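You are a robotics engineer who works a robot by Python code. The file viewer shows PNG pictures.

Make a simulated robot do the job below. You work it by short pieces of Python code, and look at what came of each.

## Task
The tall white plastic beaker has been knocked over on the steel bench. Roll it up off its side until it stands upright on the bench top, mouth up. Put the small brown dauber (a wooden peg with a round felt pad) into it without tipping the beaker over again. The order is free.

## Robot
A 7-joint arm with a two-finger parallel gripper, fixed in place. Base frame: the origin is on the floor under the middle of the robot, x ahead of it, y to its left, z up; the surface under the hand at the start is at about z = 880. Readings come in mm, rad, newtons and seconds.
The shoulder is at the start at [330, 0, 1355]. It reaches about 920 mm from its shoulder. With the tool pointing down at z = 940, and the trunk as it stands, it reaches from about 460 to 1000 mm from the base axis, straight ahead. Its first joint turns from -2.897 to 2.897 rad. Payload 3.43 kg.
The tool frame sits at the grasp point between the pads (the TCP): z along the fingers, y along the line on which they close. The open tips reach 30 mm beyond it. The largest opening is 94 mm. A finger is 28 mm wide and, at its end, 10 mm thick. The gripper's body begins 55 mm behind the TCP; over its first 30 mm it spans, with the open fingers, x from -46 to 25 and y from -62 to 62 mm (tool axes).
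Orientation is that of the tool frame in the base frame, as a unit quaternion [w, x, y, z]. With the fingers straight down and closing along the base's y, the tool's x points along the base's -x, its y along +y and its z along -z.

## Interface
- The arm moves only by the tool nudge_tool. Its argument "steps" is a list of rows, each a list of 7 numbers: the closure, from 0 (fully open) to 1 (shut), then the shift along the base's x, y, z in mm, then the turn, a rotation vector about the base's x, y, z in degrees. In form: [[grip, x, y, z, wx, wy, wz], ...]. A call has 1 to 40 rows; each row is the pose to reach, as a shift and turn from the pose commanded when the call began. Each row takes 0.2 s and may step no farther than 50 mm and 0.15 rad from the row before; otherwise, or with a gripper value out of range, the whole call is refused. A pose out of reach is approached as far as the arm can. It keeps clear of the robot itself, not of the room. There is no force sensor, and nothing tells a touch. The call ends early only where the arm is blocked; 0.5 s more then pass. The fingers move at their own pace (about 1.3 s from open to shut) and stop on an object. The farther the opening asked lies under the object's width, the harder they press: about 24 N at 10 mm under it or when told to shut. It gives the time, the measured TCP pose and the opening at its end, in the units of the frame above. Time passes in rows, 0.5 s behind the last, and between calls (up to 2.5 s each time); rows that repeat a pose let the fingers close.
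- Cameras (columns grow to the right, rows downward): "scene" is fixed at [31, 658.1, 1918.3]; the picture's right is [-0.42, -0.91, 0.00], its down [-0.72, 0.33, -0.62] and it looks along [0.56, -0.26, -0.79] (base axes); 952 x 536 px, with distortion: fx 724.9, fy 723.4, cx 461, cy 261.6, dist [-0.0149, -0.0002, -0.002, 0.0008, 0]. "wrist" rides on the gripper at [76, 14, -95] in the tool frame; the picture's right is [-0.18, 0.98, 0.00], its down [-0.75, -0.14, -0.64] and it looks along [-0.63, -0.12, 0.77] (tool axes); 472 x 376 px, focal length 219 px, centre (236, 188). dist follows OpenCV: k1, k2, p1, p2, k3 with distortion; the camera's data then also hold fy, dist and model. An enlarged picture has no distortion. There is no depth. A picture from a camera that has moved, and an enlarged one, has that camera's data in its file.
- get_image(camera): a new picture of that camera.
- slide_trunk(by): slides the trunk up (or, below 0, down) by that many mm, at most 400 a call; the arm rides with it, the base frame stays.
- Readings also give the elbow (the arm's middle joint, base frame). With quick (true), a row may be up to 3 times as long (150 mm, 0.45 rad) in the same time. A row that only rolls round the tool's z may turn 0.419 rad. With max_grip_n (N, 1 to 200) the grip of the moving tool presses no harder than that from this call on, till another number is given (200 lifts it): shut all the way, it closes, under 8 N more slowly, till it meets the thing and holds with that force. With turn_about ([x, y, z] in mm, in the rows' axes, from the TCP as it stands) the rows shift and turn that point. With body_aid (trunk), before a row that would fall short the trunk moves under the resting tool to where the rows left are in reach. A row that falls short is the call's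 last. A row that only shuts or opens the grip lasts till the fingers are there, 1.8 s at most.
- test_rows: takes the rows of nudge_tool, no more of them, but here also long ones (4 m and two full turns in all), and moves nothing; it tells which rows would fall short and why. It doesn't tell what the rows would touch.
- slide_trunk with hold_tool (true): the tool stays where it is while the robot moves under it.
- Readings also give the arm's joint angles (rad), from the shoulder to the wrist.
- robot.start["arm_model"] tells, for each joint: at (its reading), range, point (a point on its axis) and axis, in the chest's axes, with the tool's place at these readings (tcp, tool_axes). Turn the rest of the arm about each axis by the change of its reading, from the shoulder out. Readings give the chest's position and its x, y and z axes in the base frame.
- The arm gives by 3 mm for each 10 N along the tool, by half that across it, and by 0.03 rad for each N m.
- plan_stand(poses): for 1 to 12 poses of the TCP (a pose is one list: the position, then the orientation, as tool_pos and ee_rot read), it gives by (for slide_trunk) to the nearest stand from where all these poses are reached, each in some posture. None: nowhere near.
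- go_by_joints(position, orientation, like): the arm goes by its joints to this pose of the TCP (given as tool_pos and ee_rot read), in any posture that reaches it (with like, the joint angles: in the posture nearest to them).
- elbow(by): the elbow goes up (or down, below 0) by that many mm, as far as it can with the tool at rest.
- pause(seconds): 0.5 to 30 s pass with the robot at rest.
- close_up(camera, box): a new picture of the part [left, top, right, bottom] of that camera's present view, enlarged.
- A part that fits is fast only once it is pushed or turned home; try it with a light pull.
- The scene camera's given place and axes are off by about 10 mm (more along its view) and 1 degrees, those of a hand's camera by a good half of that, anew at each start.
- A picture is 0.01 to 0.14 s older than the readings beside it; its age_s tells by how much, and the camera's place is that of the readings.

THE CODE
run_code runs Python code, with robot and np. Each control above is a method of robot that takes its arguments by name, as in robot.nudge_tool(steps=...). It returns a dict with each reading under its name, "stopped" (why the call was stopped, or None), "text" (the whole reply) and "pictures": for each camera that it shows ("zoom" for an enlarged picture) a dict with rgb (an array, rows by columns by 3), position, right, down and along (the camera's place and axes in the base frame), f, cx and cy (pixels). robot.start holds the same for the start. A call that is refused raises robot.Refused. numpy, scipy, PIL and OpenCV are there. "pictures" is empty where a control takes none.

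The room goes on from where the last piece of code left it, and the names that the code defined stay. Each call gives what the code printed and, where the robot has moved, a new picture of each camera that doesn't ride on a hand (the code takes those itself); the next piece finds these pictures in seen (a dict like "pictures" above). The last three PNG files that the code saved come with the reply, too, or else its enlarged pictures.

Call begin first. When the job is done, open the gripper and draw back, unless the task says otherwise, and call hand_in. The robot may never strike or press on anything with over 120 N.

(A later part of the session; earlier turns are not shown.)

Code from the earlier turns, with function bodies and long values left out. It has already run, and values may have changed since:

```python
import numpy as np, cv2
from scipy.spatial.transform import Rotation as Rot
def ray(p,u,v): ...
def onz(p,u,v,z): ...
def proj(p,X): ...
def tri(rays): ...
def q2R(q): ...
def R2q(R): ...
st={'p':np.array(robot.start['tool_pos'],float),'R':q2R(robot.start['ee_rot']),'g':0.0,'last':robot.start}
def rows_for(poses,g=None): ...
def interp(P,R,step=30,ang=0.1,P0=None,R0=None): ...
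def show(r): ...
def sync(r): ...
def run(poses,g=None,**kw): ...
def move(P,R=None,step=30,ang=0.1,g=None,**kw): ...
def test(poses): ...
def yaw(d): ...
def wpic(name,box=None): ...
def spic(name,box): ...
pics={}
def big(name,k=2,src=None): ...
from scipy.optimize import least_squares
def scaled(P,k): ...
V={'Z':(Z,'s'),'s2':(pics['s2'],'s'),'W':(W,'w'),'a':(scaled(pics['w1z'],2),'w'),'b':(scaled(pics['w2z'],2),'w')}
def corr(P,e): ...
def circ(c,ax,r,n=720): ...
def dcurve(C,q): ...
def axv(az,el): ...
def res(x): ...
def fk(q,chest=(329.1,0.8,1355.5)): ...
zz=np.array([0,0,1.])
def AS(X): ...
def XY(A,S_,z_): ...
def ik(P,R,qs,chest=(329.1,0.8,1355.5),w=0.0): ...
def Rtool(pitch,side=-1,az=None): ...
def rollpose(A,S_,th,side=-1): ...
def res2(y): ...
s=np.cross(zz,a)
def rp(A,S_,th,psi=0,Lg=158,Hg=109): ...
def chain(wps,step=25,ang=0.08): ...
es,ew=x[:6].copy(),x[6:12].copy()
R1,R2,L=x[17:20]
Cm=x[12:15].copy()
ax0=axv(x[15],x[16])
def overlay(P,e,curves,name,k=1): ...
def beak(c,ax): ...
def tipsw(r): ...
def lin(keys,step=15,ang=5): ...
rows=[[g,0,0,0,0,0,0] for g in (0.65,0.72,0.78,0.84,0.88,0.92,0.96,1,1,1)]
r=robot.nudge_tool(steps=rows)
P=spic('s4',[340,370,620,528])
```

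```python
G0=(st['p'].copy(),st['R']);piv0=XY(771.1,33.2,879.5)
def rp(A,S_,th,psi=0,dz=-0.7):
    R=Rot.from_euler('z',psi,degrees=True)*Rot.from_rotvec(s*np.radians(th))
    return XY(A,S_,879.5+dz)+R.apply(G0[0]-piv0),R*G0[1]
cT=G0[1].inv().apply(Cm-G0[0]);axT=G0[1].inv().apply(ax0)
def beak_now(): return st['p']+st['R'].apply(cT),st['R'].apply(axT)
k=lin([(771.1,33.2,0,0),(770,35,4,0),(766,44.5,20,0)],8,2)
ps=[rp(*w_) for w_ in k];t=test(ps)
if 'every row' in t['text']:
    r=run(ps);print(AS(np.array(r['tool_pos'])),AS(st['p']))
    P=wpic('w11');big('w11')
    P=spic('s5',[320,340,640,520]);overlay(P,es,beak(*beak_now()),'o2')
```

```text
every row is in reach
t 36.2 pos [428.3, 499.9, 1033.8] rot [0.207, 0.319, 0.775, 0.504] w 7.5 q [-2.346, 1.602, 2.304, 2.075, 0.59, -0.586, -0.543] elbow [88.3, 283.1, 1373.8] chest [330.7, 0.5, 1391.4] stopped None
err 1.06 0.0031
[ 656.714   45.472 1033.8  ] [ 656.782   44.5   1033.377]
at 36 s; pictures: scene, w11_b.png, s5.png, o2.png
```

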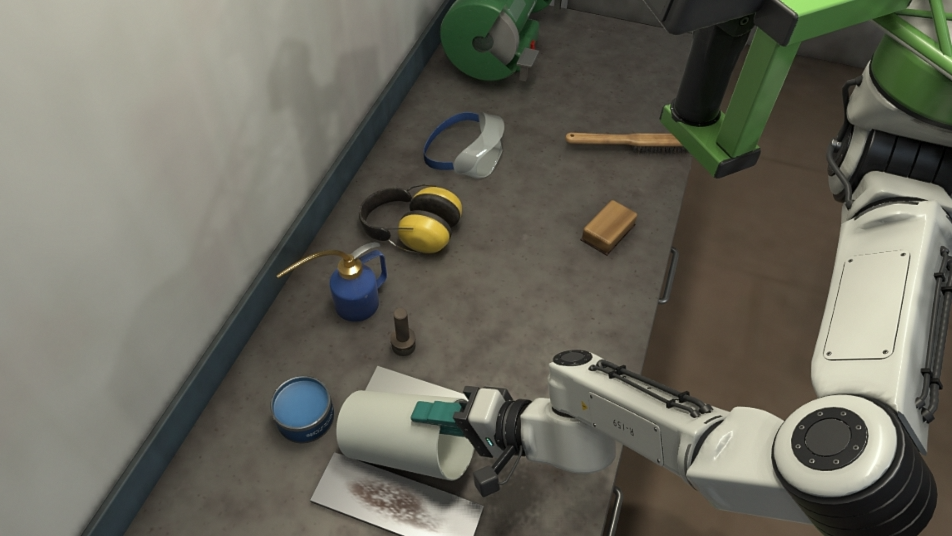

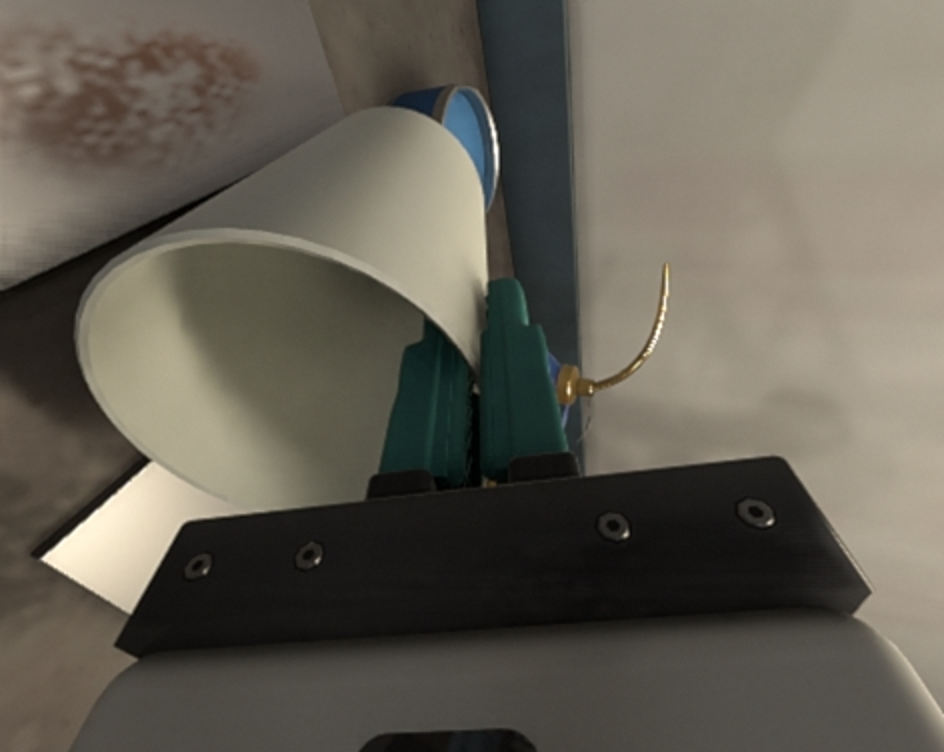

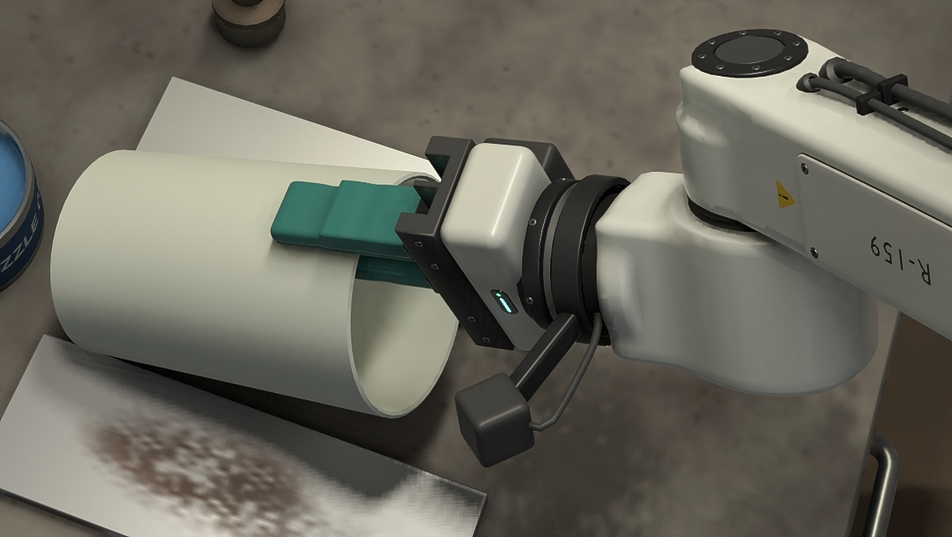

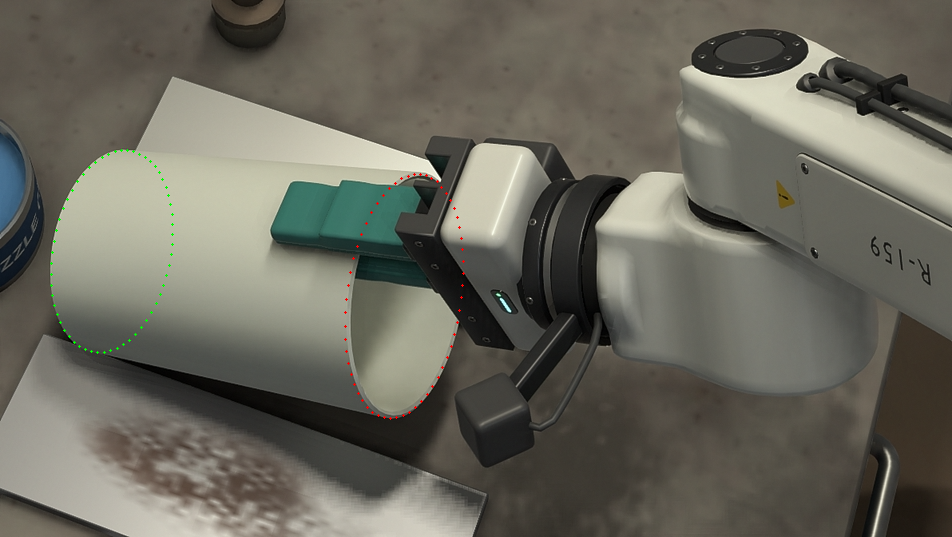

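```python
keys=[(766,44.5,20,0),(720,44.5,42,0),(548,44.5,45,0),(548,-170,70,0),(548,-170,88,0)]
k=lin(keys,18,4);print(len(k));t=test([rp(*w_) for w_ in k])
ps=[rp(*w_) for w_ in lin([(766,44.5,20,0),(720,44.5,42,0),(680,44.5,43,0)],8,2)];t=test(ps)
if 'every row' in t['text']:
    r=run(ps);print(AS(np.array(r['tool_pos'])),AS(st['p']))
    P=wpic('w12');big('w12')
    P=spic('s5',[320,340,640,520]);overlay(P,es,beak(*beak_now()),'o2')
```

```text
33
every row is in reach
every row is in reach
t 39.8 pos [416.6, 486.9, 1064.8] rot [0.142, 0.352, 0.86, 0.341] w 7.5 q [-2.136, 1.953, 2.356, 2.053, -0.124, -0.351, -0.316] elbow [164.1, 314.4, 1503.3] chest [329.5, 1.0, 1389.5] stopped None
err 1.22 0.0062
[ 639.242   44.69  1064.8  ] [ 639.862   44.5   1063.764]
at 40 s; pictures: scene, w12_b.png, s5.png, o2.png
```

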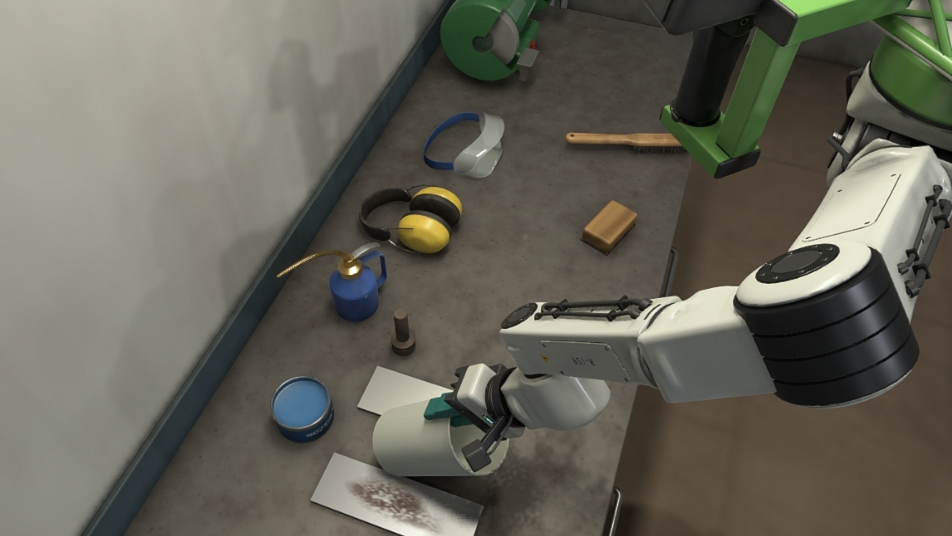

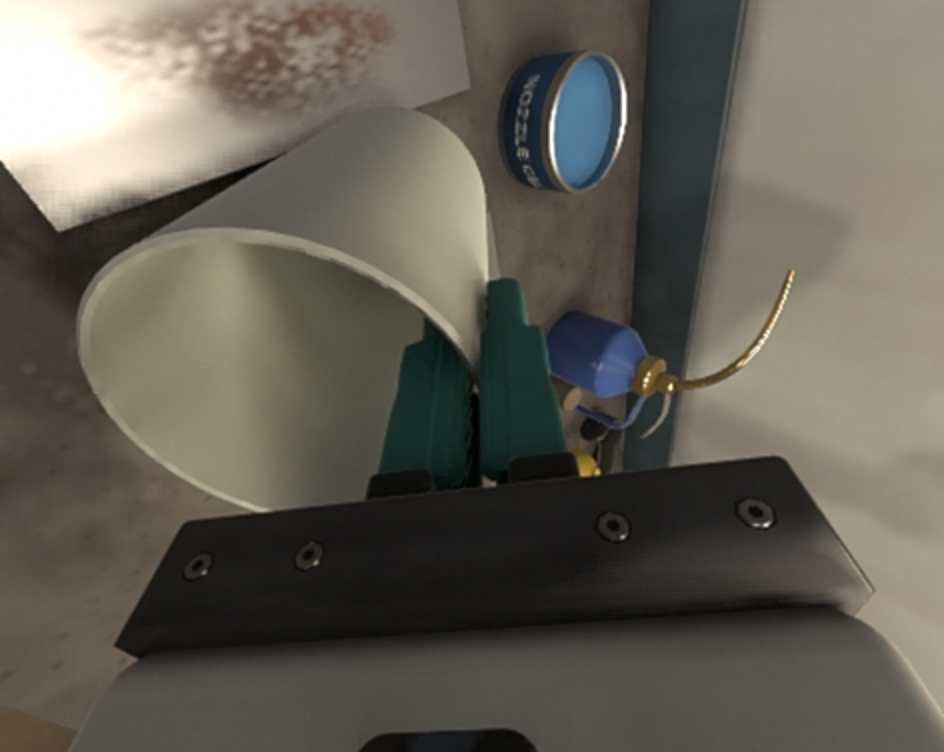

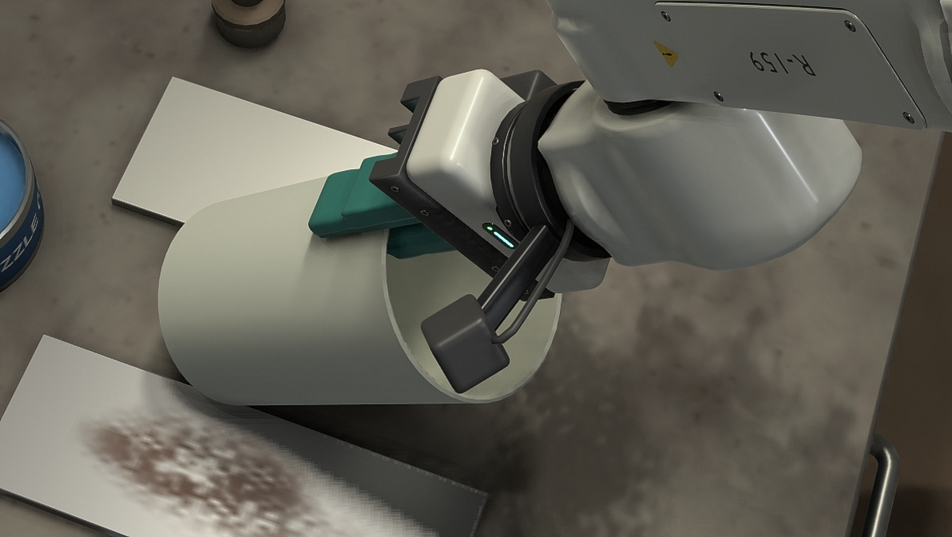

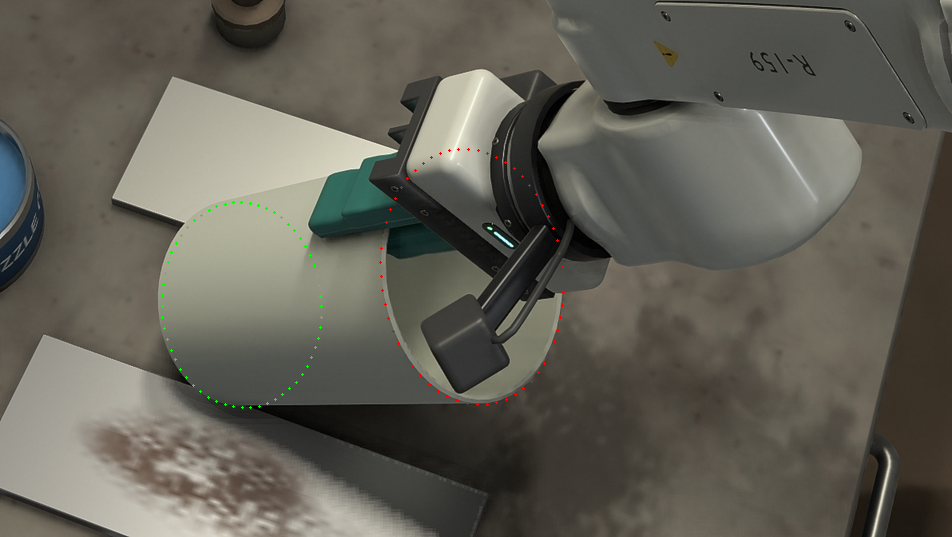

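```python
keys=[(680,44.5,43,0),(546,44.5,45,0),(546,-170,70,0),(546,-170,88,0)]
k=lin(keys,12,3);print(len(k));t=test([rp(*w_) for w_ in k])
ps=[rp(*w_) for w_ in lin(keys[:2],8,2)];t=test(ps)
if 'every row' in t['text']:
    r=run(ps);print(AS(np.array(r['tool_pos'])),AS(st['p']))
    P=wpic('w13');big('w13')
    P=spic('s5',[340,340,660,520]);overlay(P,es,beak(*beak_now()),'o2')
```

```text
36
every row is in reach
every row is in reach
t 43.7 pos [327.5, 396.1, 1064.7] rot [0.138, 0.354, 0.866, 0.325] w 7.5 q [-2.452, 1.984, 2.363, 2.311, 0.007, -0.37, -0.23] elbow [74.0, 242.6, 1515.9] chest [329.4, 0.9, 1389.5] stopped None
err 0.47 0.0101
[ 512.028   44.487 1064.7  ] [ 512.342   44.5   1065.052]
at 44 s; pictures: scene, w13_b.png, s5.png, o2.png
```

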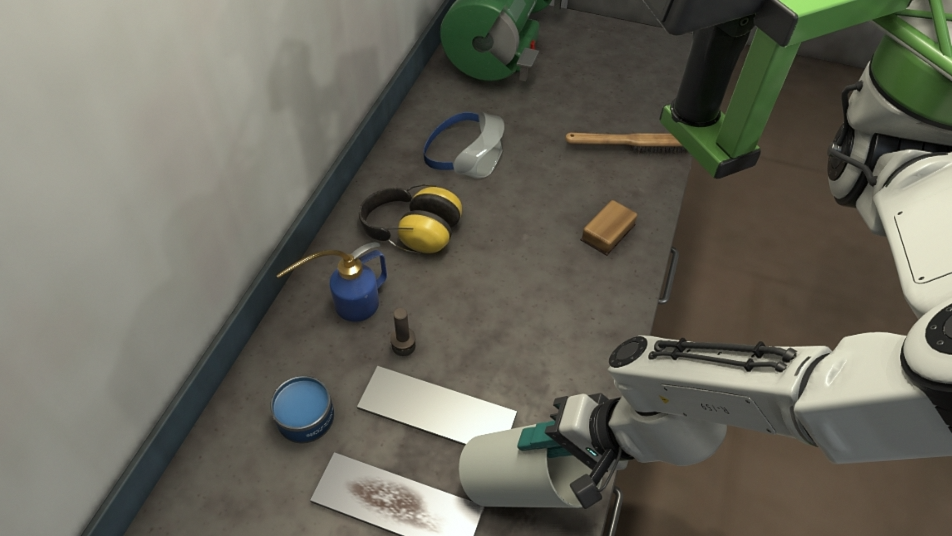

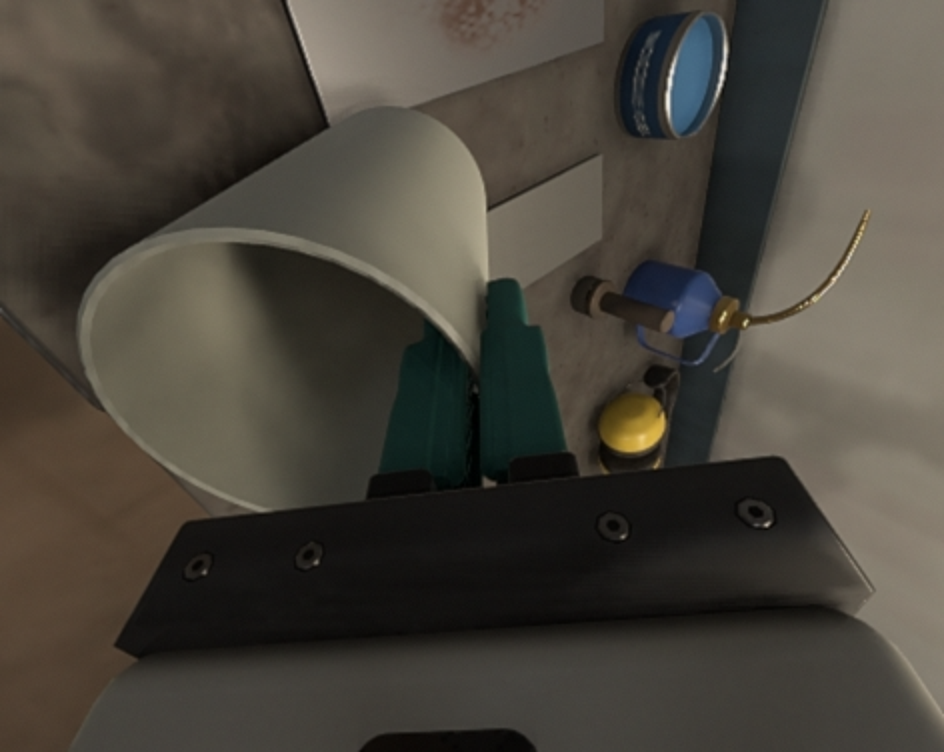

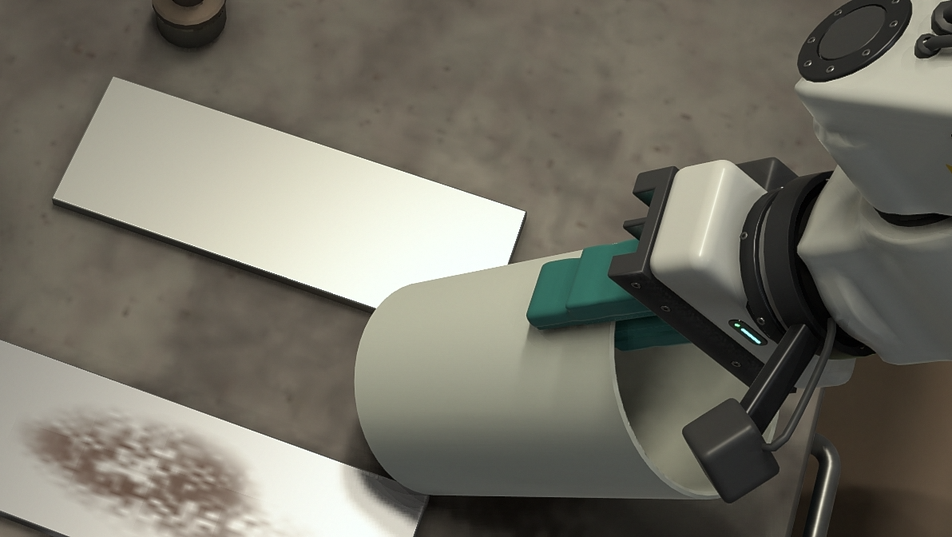

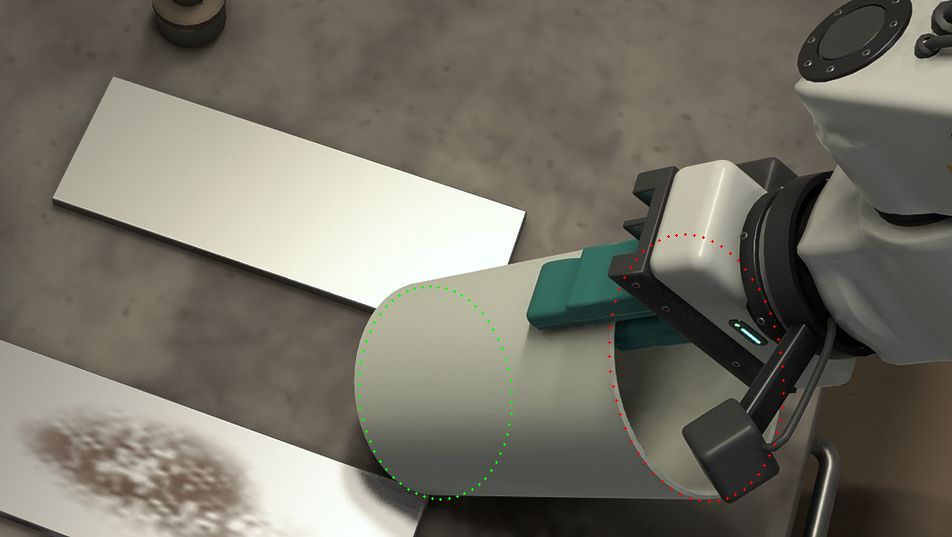

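```python
keys=[(546,44.5,45,0),(546,-120,60,0),(560,-190,72,0),(560,-190,88,0)]
k=lin(keys,10,2.5);print(len(k));t=test([rp(*w_,dz=-0.3) for w_ in k])
ps=[rp(*w_,dz=-0.3) for w_ in lin(keys[:3],8,2)];t=test(ps)
if 'every row' in t['text']:
    r=run(ps);print(AS(np.array(r['tool_pos'])),AS(st['p']))
    P=wpic('w14');big('w14')
    P=spic('s5',[380,220,700,400]);overlay(P,es,beak(*beak_now()),'o2')
```

```text
32
every row is in reach
every row is in reach
t 50.3 pos [565.9, 304.4, 1061.8] rot [0.048, 0.376, 0.918, 0.113] w 7.5 q [-1.763, 1.852, 2.143, 2.107, -1.25, -0.836, 0.325] elbow [291.4, 362.1, 1468.8] chest [329.8, 0.5, 1386.7] stopped None
err 1.53 0.0032
[ 613.924 -189.736 1061.8  ] [ 614.567 -190.    1060.432]
at 50 s; pictures: scene, w14_b.png, s5.png, o2.png
```

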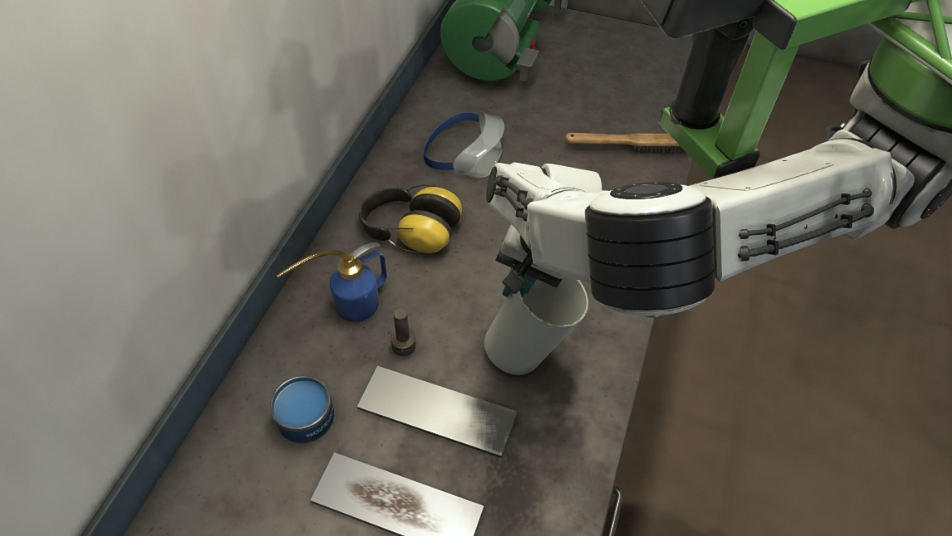

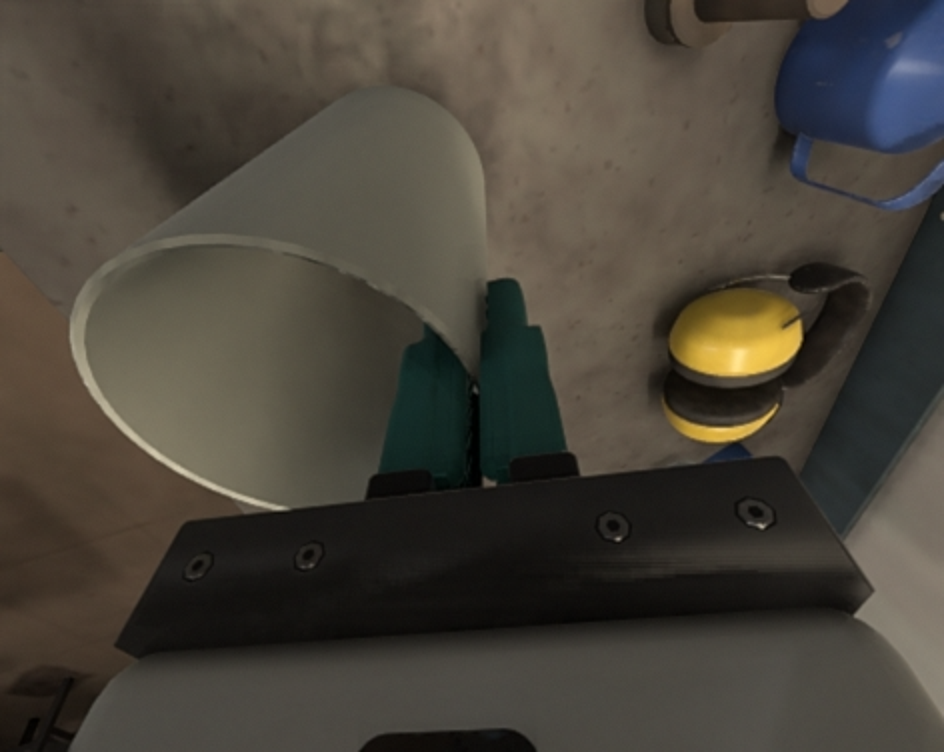

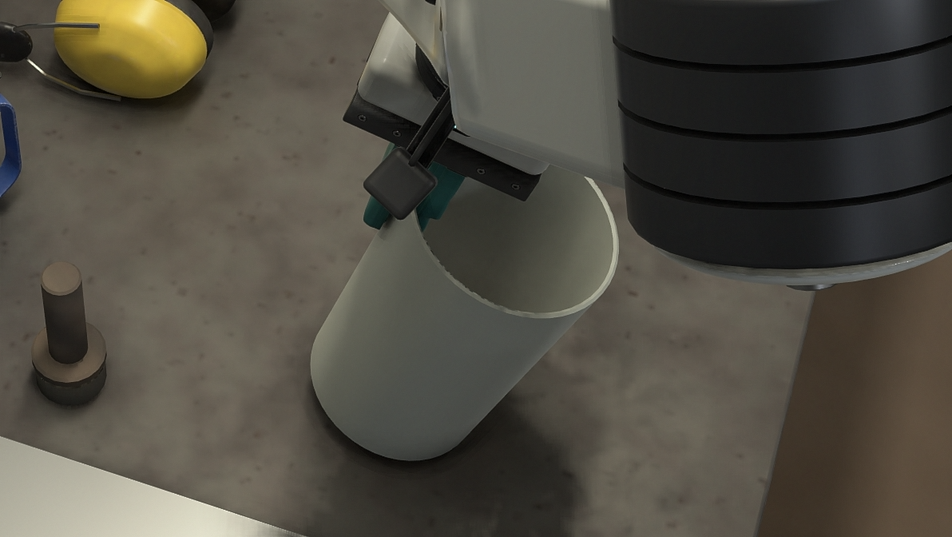

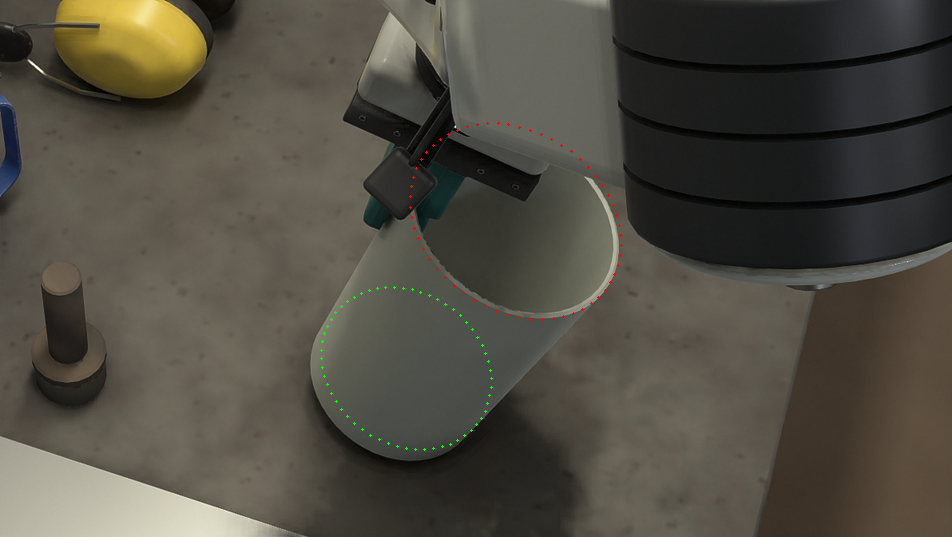

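```python
def fitbeak(obs,c0,ax_0):
    u=np.cross(ax_0,[1,0,0.]);u/=np.linalg.norm(u);v=np.cross(ax_0,u)
    def un(y):
        A_=ax_0+y[3]*u+y[4]*v;return y[:3],A_/np.linalg.norm(A_)
    def rr(y):
        c,A_=un(y);r=[]
        for Q,rm,bs in obs:
            if rm: r+=list(dcurve(proj(Q,circ(c,A_,R1,240)),rm))
            if bs: r+=list(dcurve(proj(Q,circ(c+L*A_,A_,R2,240)),bs))
        return np.array(r)
    f=least_squares(rr,np.r_[c0,0,0],x_scale=[1,1,1,.01,.01]);print('rms',np.sqrt((f.fun**2).mean()));return un(f.x)
oS=(corr(pics['s5'],es),[(618,245),(612,275),(595,302),(570,315),(540,319),(500,311),(465,294),(437,265),(420,232),(606,200),(590,180)],[(311,365),(317,400),(337,430),(370,452),(410,461),(440,455),(315,342)])
oW=(corr(scaled(pics['w14'],2),ew),[(70,330),(78,293),(105,263),(150,241),(210,233),(280,238),(345,261),(400,295),(80,380),(115,430),(170,473),(240,503)],[(350,96),(385,85),(420,93),(455,117),(477,150),(484,185)])
c0,a0=beak_now();print('plan',AS(c0),AS(a0))
for ob in ([oS],[oW],[oS,oW]):
    c1,a1=fitbeak(ob,c0,a0);B=circ(c1+L*a1,a1,R2);lo=B[B[:,2].argmin()];print(AS(c1),AS(a1),'low',AS(lo),'tilt',np.degrees(np.arccos(-a1[2])))
```

```text
plan [ 560.923 -189.954 1055.058] [ 0.275 -0.    -0.961]
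rms 1.007969540700473
[ 561.028 -190.8   1051.622] [ 0.298  0.061 -0.953] low [ 565.001 -190.17   875.705] tilt 17.72933370156013
rms 1.8135343094175105
[ 561.425 -189.993 1056.266] [ 0.288  0.047 -0.957] low [ 563.078 -189.819  880.312] tilt 16.96128991773558
rms 2.4529433475046787
[ 560.932 -189.956 1054.994] [ 0.291  0.052 -0.955] low [ 563.231 -189.634  879.046] tilt 17.176329910729216
at 50 s; pictures: none, as the robot has not moved
```

```python
cT=st['R'].inv().apply(c1-st['p']);axT=st['R'].inv().apply(a1)
rv=np.cross(a1,-zz);rv=rv/np.linalg.norm(rv)*np.arccos(-a1[2])
ps=[]
for t_ in np.linspace(0,1,15)[1:]:
    R=Rot.from_rotvec(rv*t_);ps.append((lo+R.apply(st['p']-lo)+zz*0.3*t_,R*st['R']))
t=test(ps)
if 'every row' in t['text']:
    r=run(ps);print(AS(np.array(r['tool_pos'])),AS(st['p']),[AS(v) for v in beak_now()])
    P=wpic('w15');big('w15')
    P=spic('s6',[380,220,700,400]);overlay(P,es,beak(*beak_now()),'o2')
```

```text
every row is in reach
t 53.6 pos [593.9, 347.3, 1039.9] rot [0.02, 0.376, 0.926, -0.032] w 7.5 q [-1.707, 1.696, 2.14, 1.7, -1.726, -0.988, 0.887] elbow [311.9, 369.9, 1418.8] chest [328.9, -0.6, 1388.4] stopped None
err 2.7 0.0101
[ 664.139 -179.594 1039.9  ] [ 665.072 -180.919 1037.741] [array([ 612.174, -180.743, 1048.132]), array([-0., -0., -1.])]
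at 54 s; pictures: scene, w15_b.png, s6.png, o2.png
```

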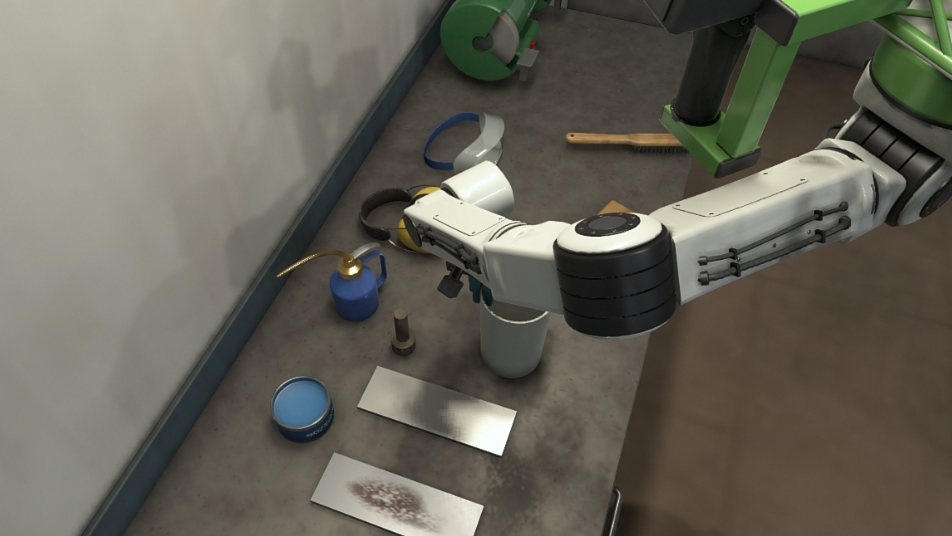

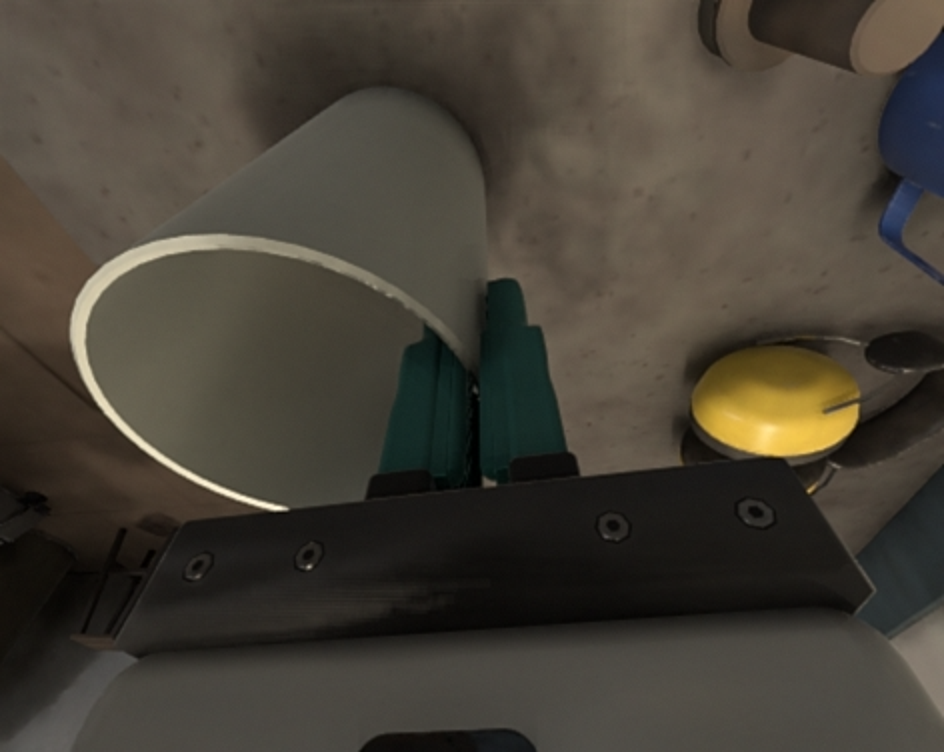

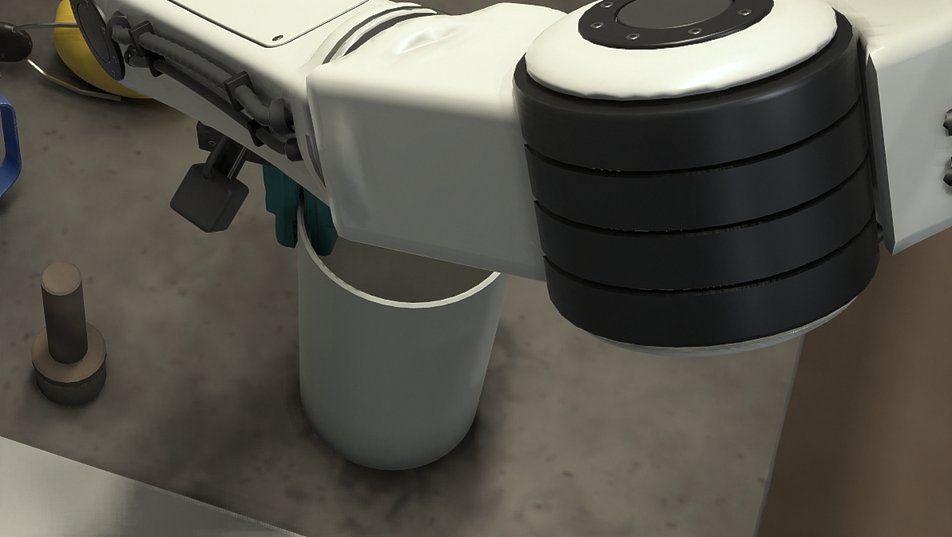

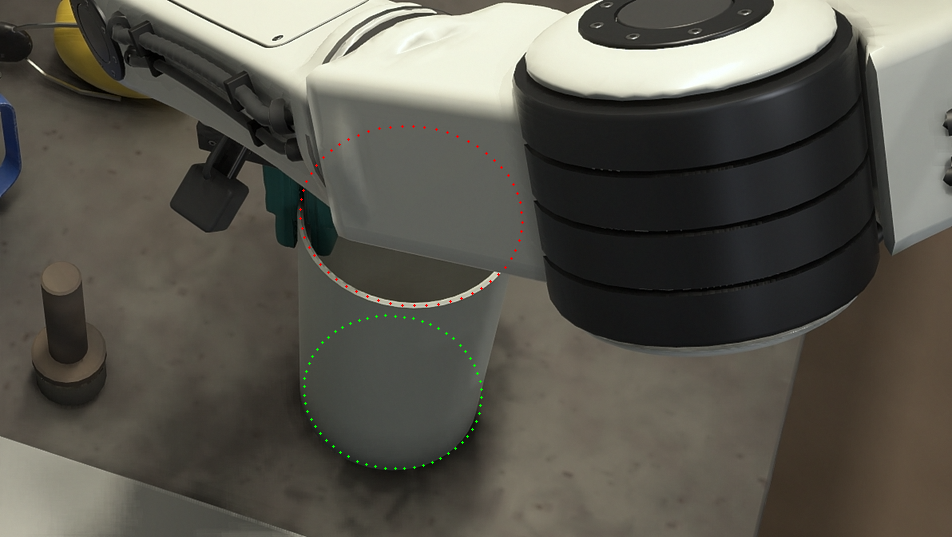

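```python
rows=[[g,0,0,0,0,0,0] for g in (0.95,0.92,0.89,0.86,0.82,0.78,0.73,0.68,0.63,0.63,0.63)]
r=robot.nudge_tool(steps=rows);st['g']=0.63;st['last']=r;show(r);print(AS(np.array(r['tool_pos'])))
P=wpic('w16');big('w16')
P=spic('s7',[380,220,700,400])
```

```text
t 55.9 pos [593.8, 347.5, 1037.9] rot [0.017, 0.377, 0.926, -0.034] w 34.6 q [-1.703, 1.693, 2.142, 1.695, -1.728, -0.993, 0.887] elbow [312.9, 367.8, 1415.0] chest [328.9, -0.5, 1388.3] stopped None
[ 664.211 -179.383 1037.9  ]
at 56 s; pictures: scene, w16.png, w16_b.png, s7.png
```

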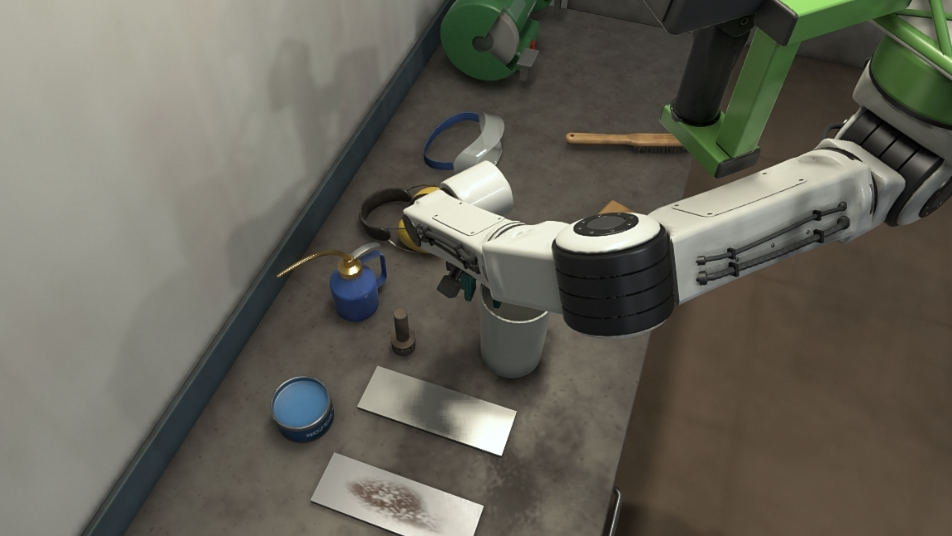

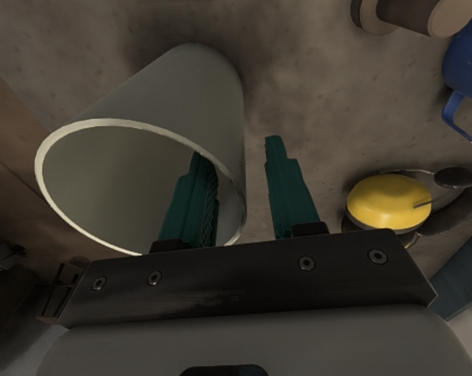

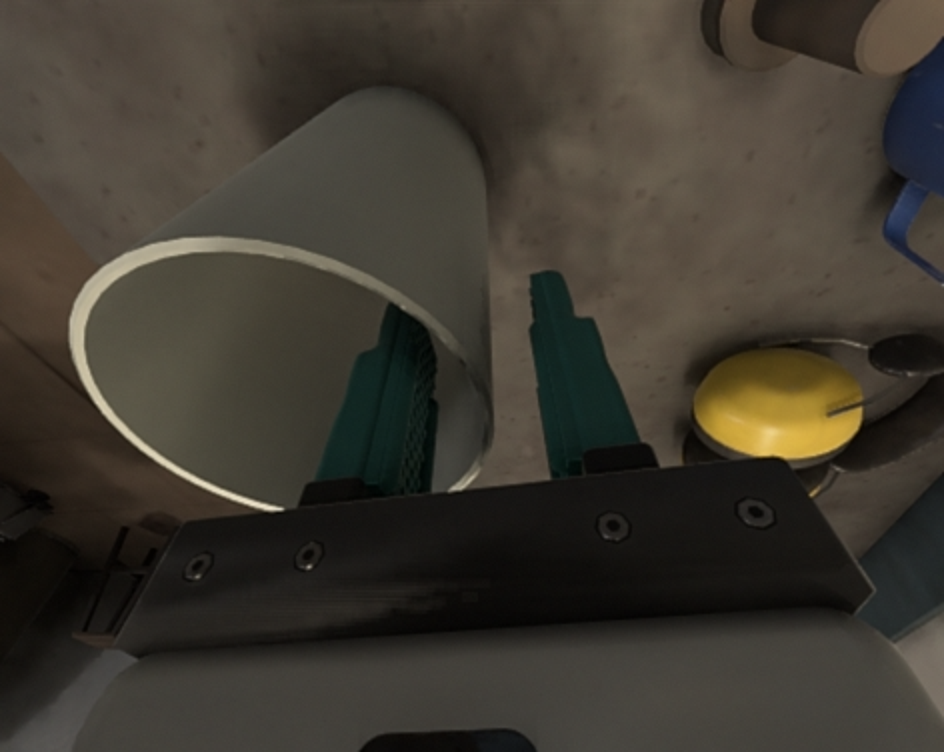

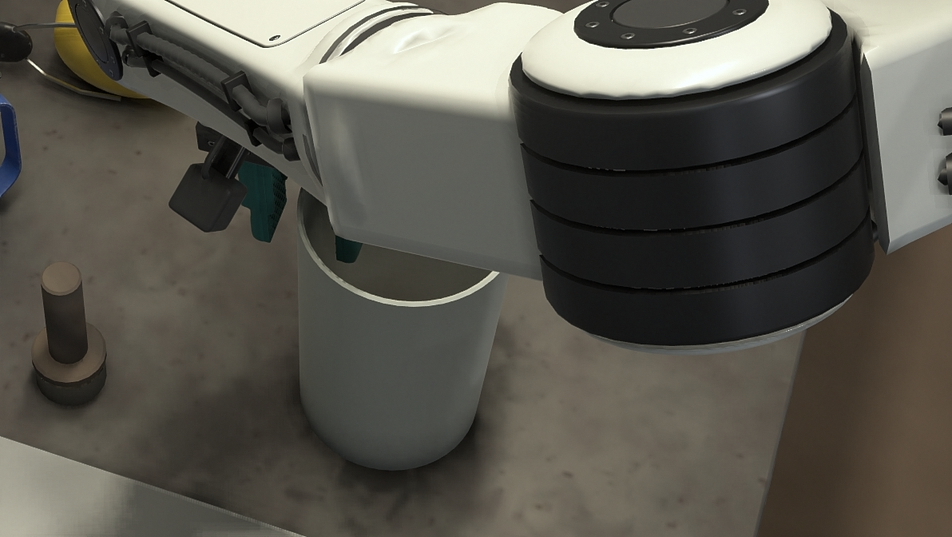

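```python
r=move(st['p']+[0,0,75],step=12)
Rv=Rtool(90,1)
r=move(XY(740,-150,1120),Rv,step=20,ang=0.05)
P=wpic('w17');big('w17')
ps=interp(XY(784,-129,1045),Rv,step=15)
print(test(ps)['text'])
P=spic('s8',[300,220,620,400])
```

```text
t 57.7 pos [594.8, 347.2, 1113.0] rot [0.017, 0.377, 0.926, -0.034] w 34.6 q [-1.756, 1.808, 2.03, 1.768, -1.826, -1.084, 0.899] elbow [296.2, 364.9, 1459.6] chest [328.9, -0.5, 1388.3] stopped None
err 0.76 0.0053
t 59.7 pos [626.2, 422.8, 1120.5] rot [0.004, 0.379, 0.925, -0.001] w 34.6 q [-1.733, 1.637, 1.817, 1.508, -1.662, -1.323, 1.023] elbow [305.3, 373.9, 1398.3] chest [331.5, 0.6, 1384.3] stopped None
err 0.86 0.0083
every row is in reach
every row is in reach
at 60 s; pictures: scene, w17.png, w17_b.png, s8.png
```

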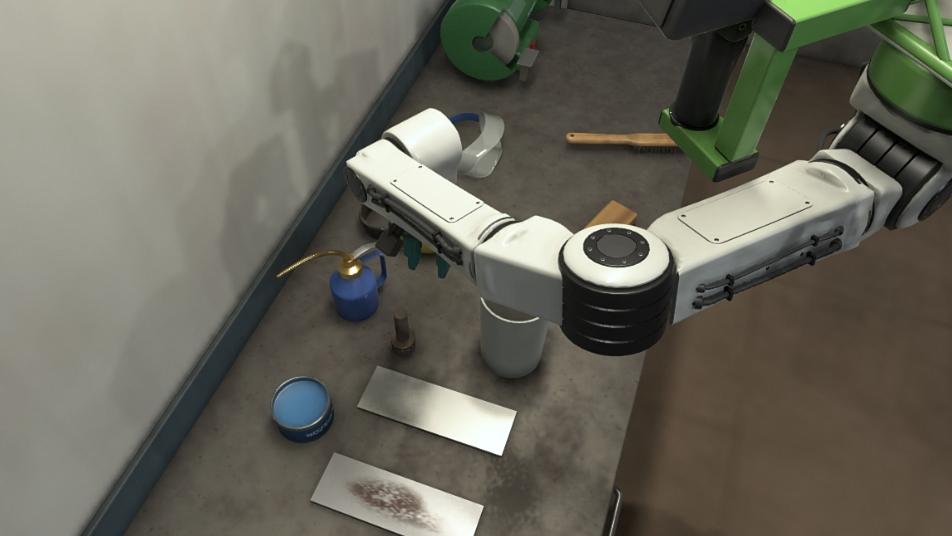

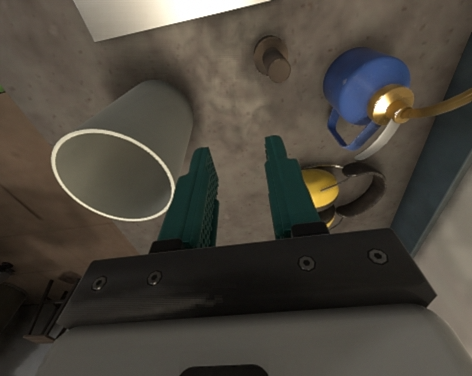

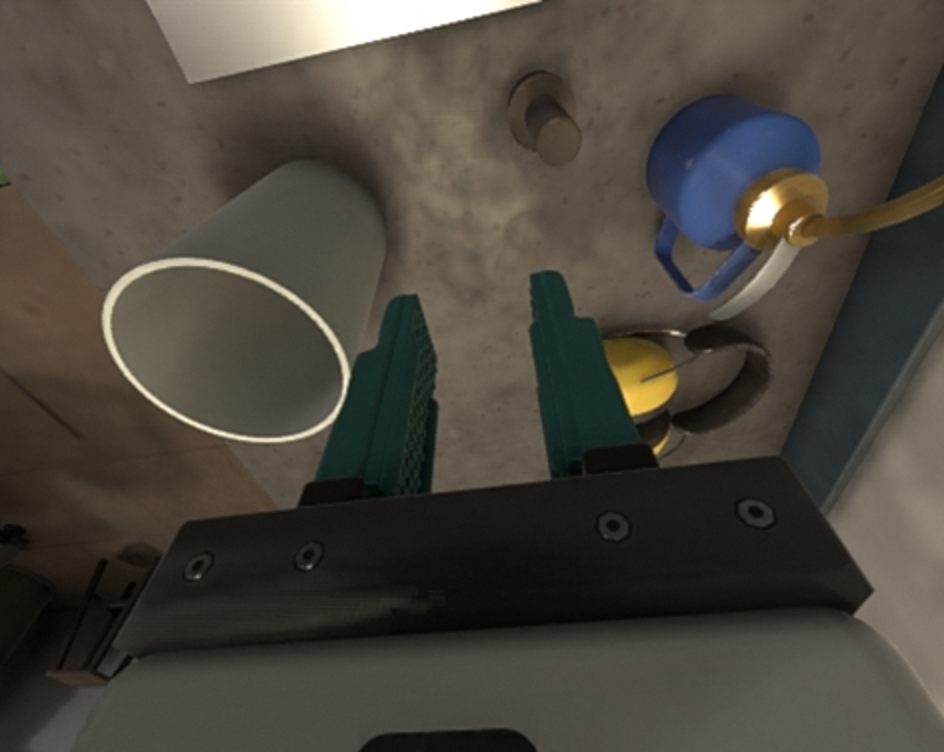

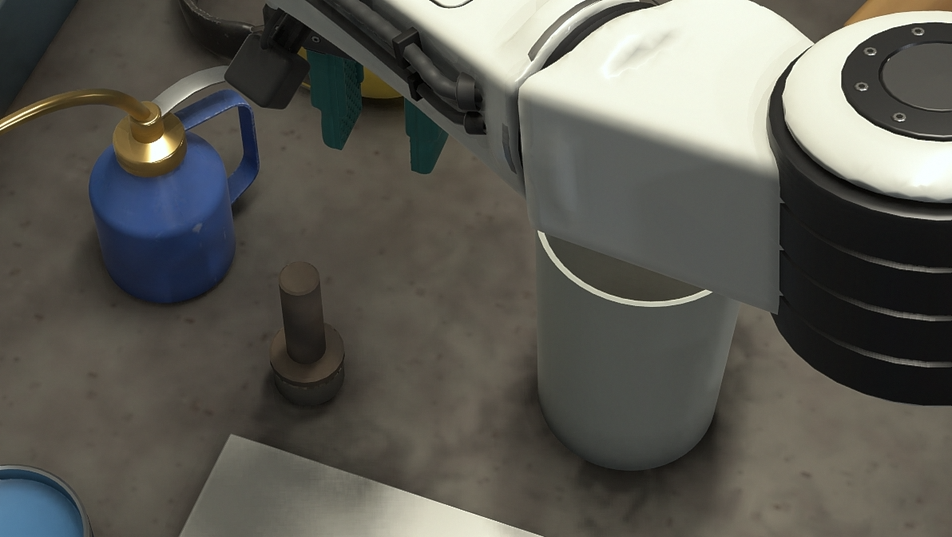

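```python
Q17=corr(scaled(pics['w17'],2),ew);Q8=corr(pics['s8'],es)
rays=[ray(Q17,559,141),ray(Q8,299,277),ray(corr(V['a'][0],ew),160,663),ray(corr(scaled(pics['w13'],2),ew),668,321)]
D,e=tri(rays);print('dauber top',AS(D),e)
print('oil neck',AS(tri([ray(Q17,802,228),ray(Q8,148,118)])[0]))
print('collar',AS(tri([ray(Q17,543,113),ray(Q8,307,352)])[0]), 'peg dia',41/Q8['f']*((D-Q8['position'])@Q8['along']))
oW=(Q17,[(101,320),(112,285),(145,263),(190,257),(250,268),(305,298),(340,342),(352,380),(340,415),(305,437),(260,443),(200,430),(145,398),(112,358)],[(300,161),(335,167),(365,188),(383,220)])
oS=(Q8,[(538,235),(556,268),(590,295),(640,307),(685,303),(712,292)],[(538,395),(548,430),(580,458),(630,470),(680,457),(710,425)])
cb,ab=fitbeak([oW,oS],XY(612,-181,1049),-zz);print(AS(cb),AS(ab))
r=move(XY(AS(D)[0],AS(D)[1],1030),Rv,step=15,g=0.5)
P=wpic('w18z',[150,60,330,220]);overlay(P,ew,[(circ(D,zz,10,24),(255,0,0))]+tipsw(r),'o1',2)
P=spic('s9',[340,250,500,370])
```

```text
dauber top [ 785.563 -129.303  976.466] [np.float64(1.7500137371036395), np.float64(0.8251929744577178), np.float64(0.870418166368355), np.float64(1.8448135782235515)]
oil neck [ 895.763 -185.493 1000.487]
collar [ 786.923 -132.582  897.79 ] peg dia 21.641858708857146
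rms 2.3130533778021976
[ 614.964 -181.049 1046.832] [-0.009 -0.    -1.   ]
t 61.7 pos [642.7, 469.1, 1030.2] rot [0.004, 0.379, 0.925, -0.001] w 47.0 q [-1.628, 1.461, 1.869, 1.196, -1.583, -1.248, 1.197] elbow [342.5, 368.7, 1336.7] chest [331.2, -0.1, 1388.7] stopped None
err 0.58 0.0083
at 62 s; pictures: scene, w18z.png, o1.png, s9.png
```

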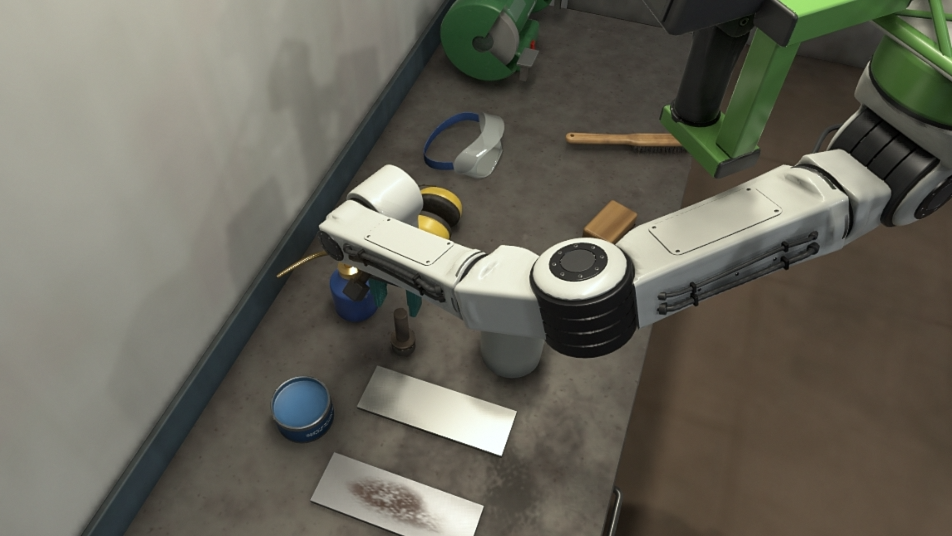

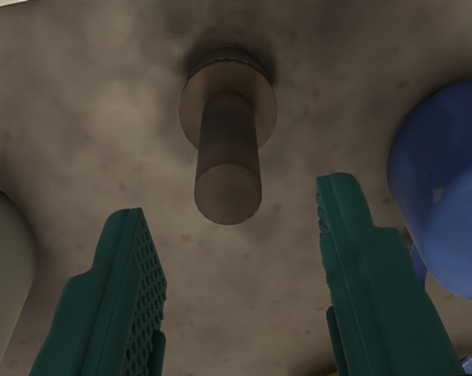

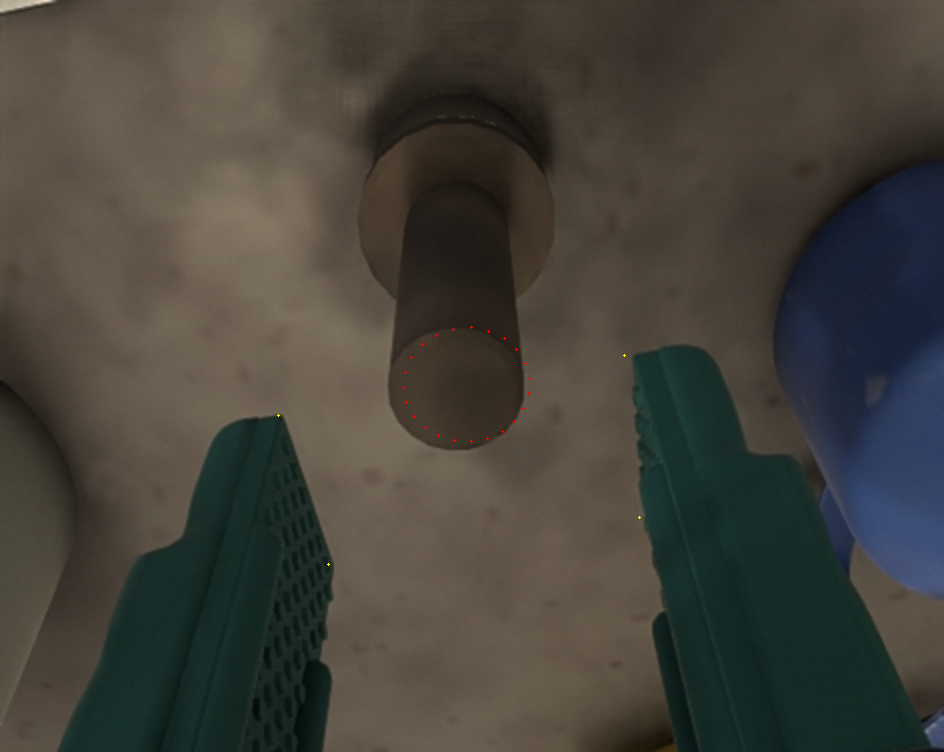

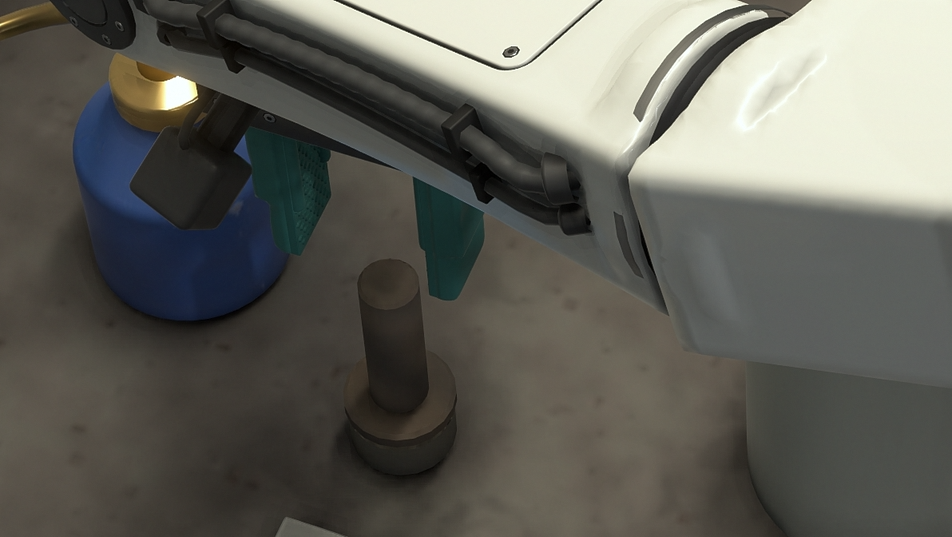

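```python
r=move(XY(783.3,-130.0,1010),Rv,step=8)
r=move(XY(783.3,-130.0,993.5),Rv,step=6)
P=wpic('w19z',[150,80,330,240]);overlay(P,ew,[(circ(XY(783.8,-130,976.5),zz,10.8,24),(255,0,0))]+tipsw(r),'o1',2)
P=spic('s9',[340,270,500,370])
```

```text
t 62.6 pos [641.0, 468.6, 1010.6] rot [0.004, 0.379, 0.925, -0.001] w 47.0 q [-1.621, 1.442, 1.902, 1.183, -1.581, -1.211, 1.197] elbow [347.4, 367.7, 1329.6] chest [331.2, -0.2, 1388.5] stopped None
err 2.05 0.0083
t 63.7 pos [641.9, 467.2, 994.1] rot [0.003, 0.379, 0.925, -0.001] w 47.0 q [-1.614, 1.412, 1.909, 1.161, -1.562, -1.194, 1.206] elbow [350.2, 367.1, 1316.9] chest [331.2, -0.2, 1388.5] stopped None
err 0.68 0.0063
at 64 s; pictures: scene, w19z.png, o1.png, s9.png
```

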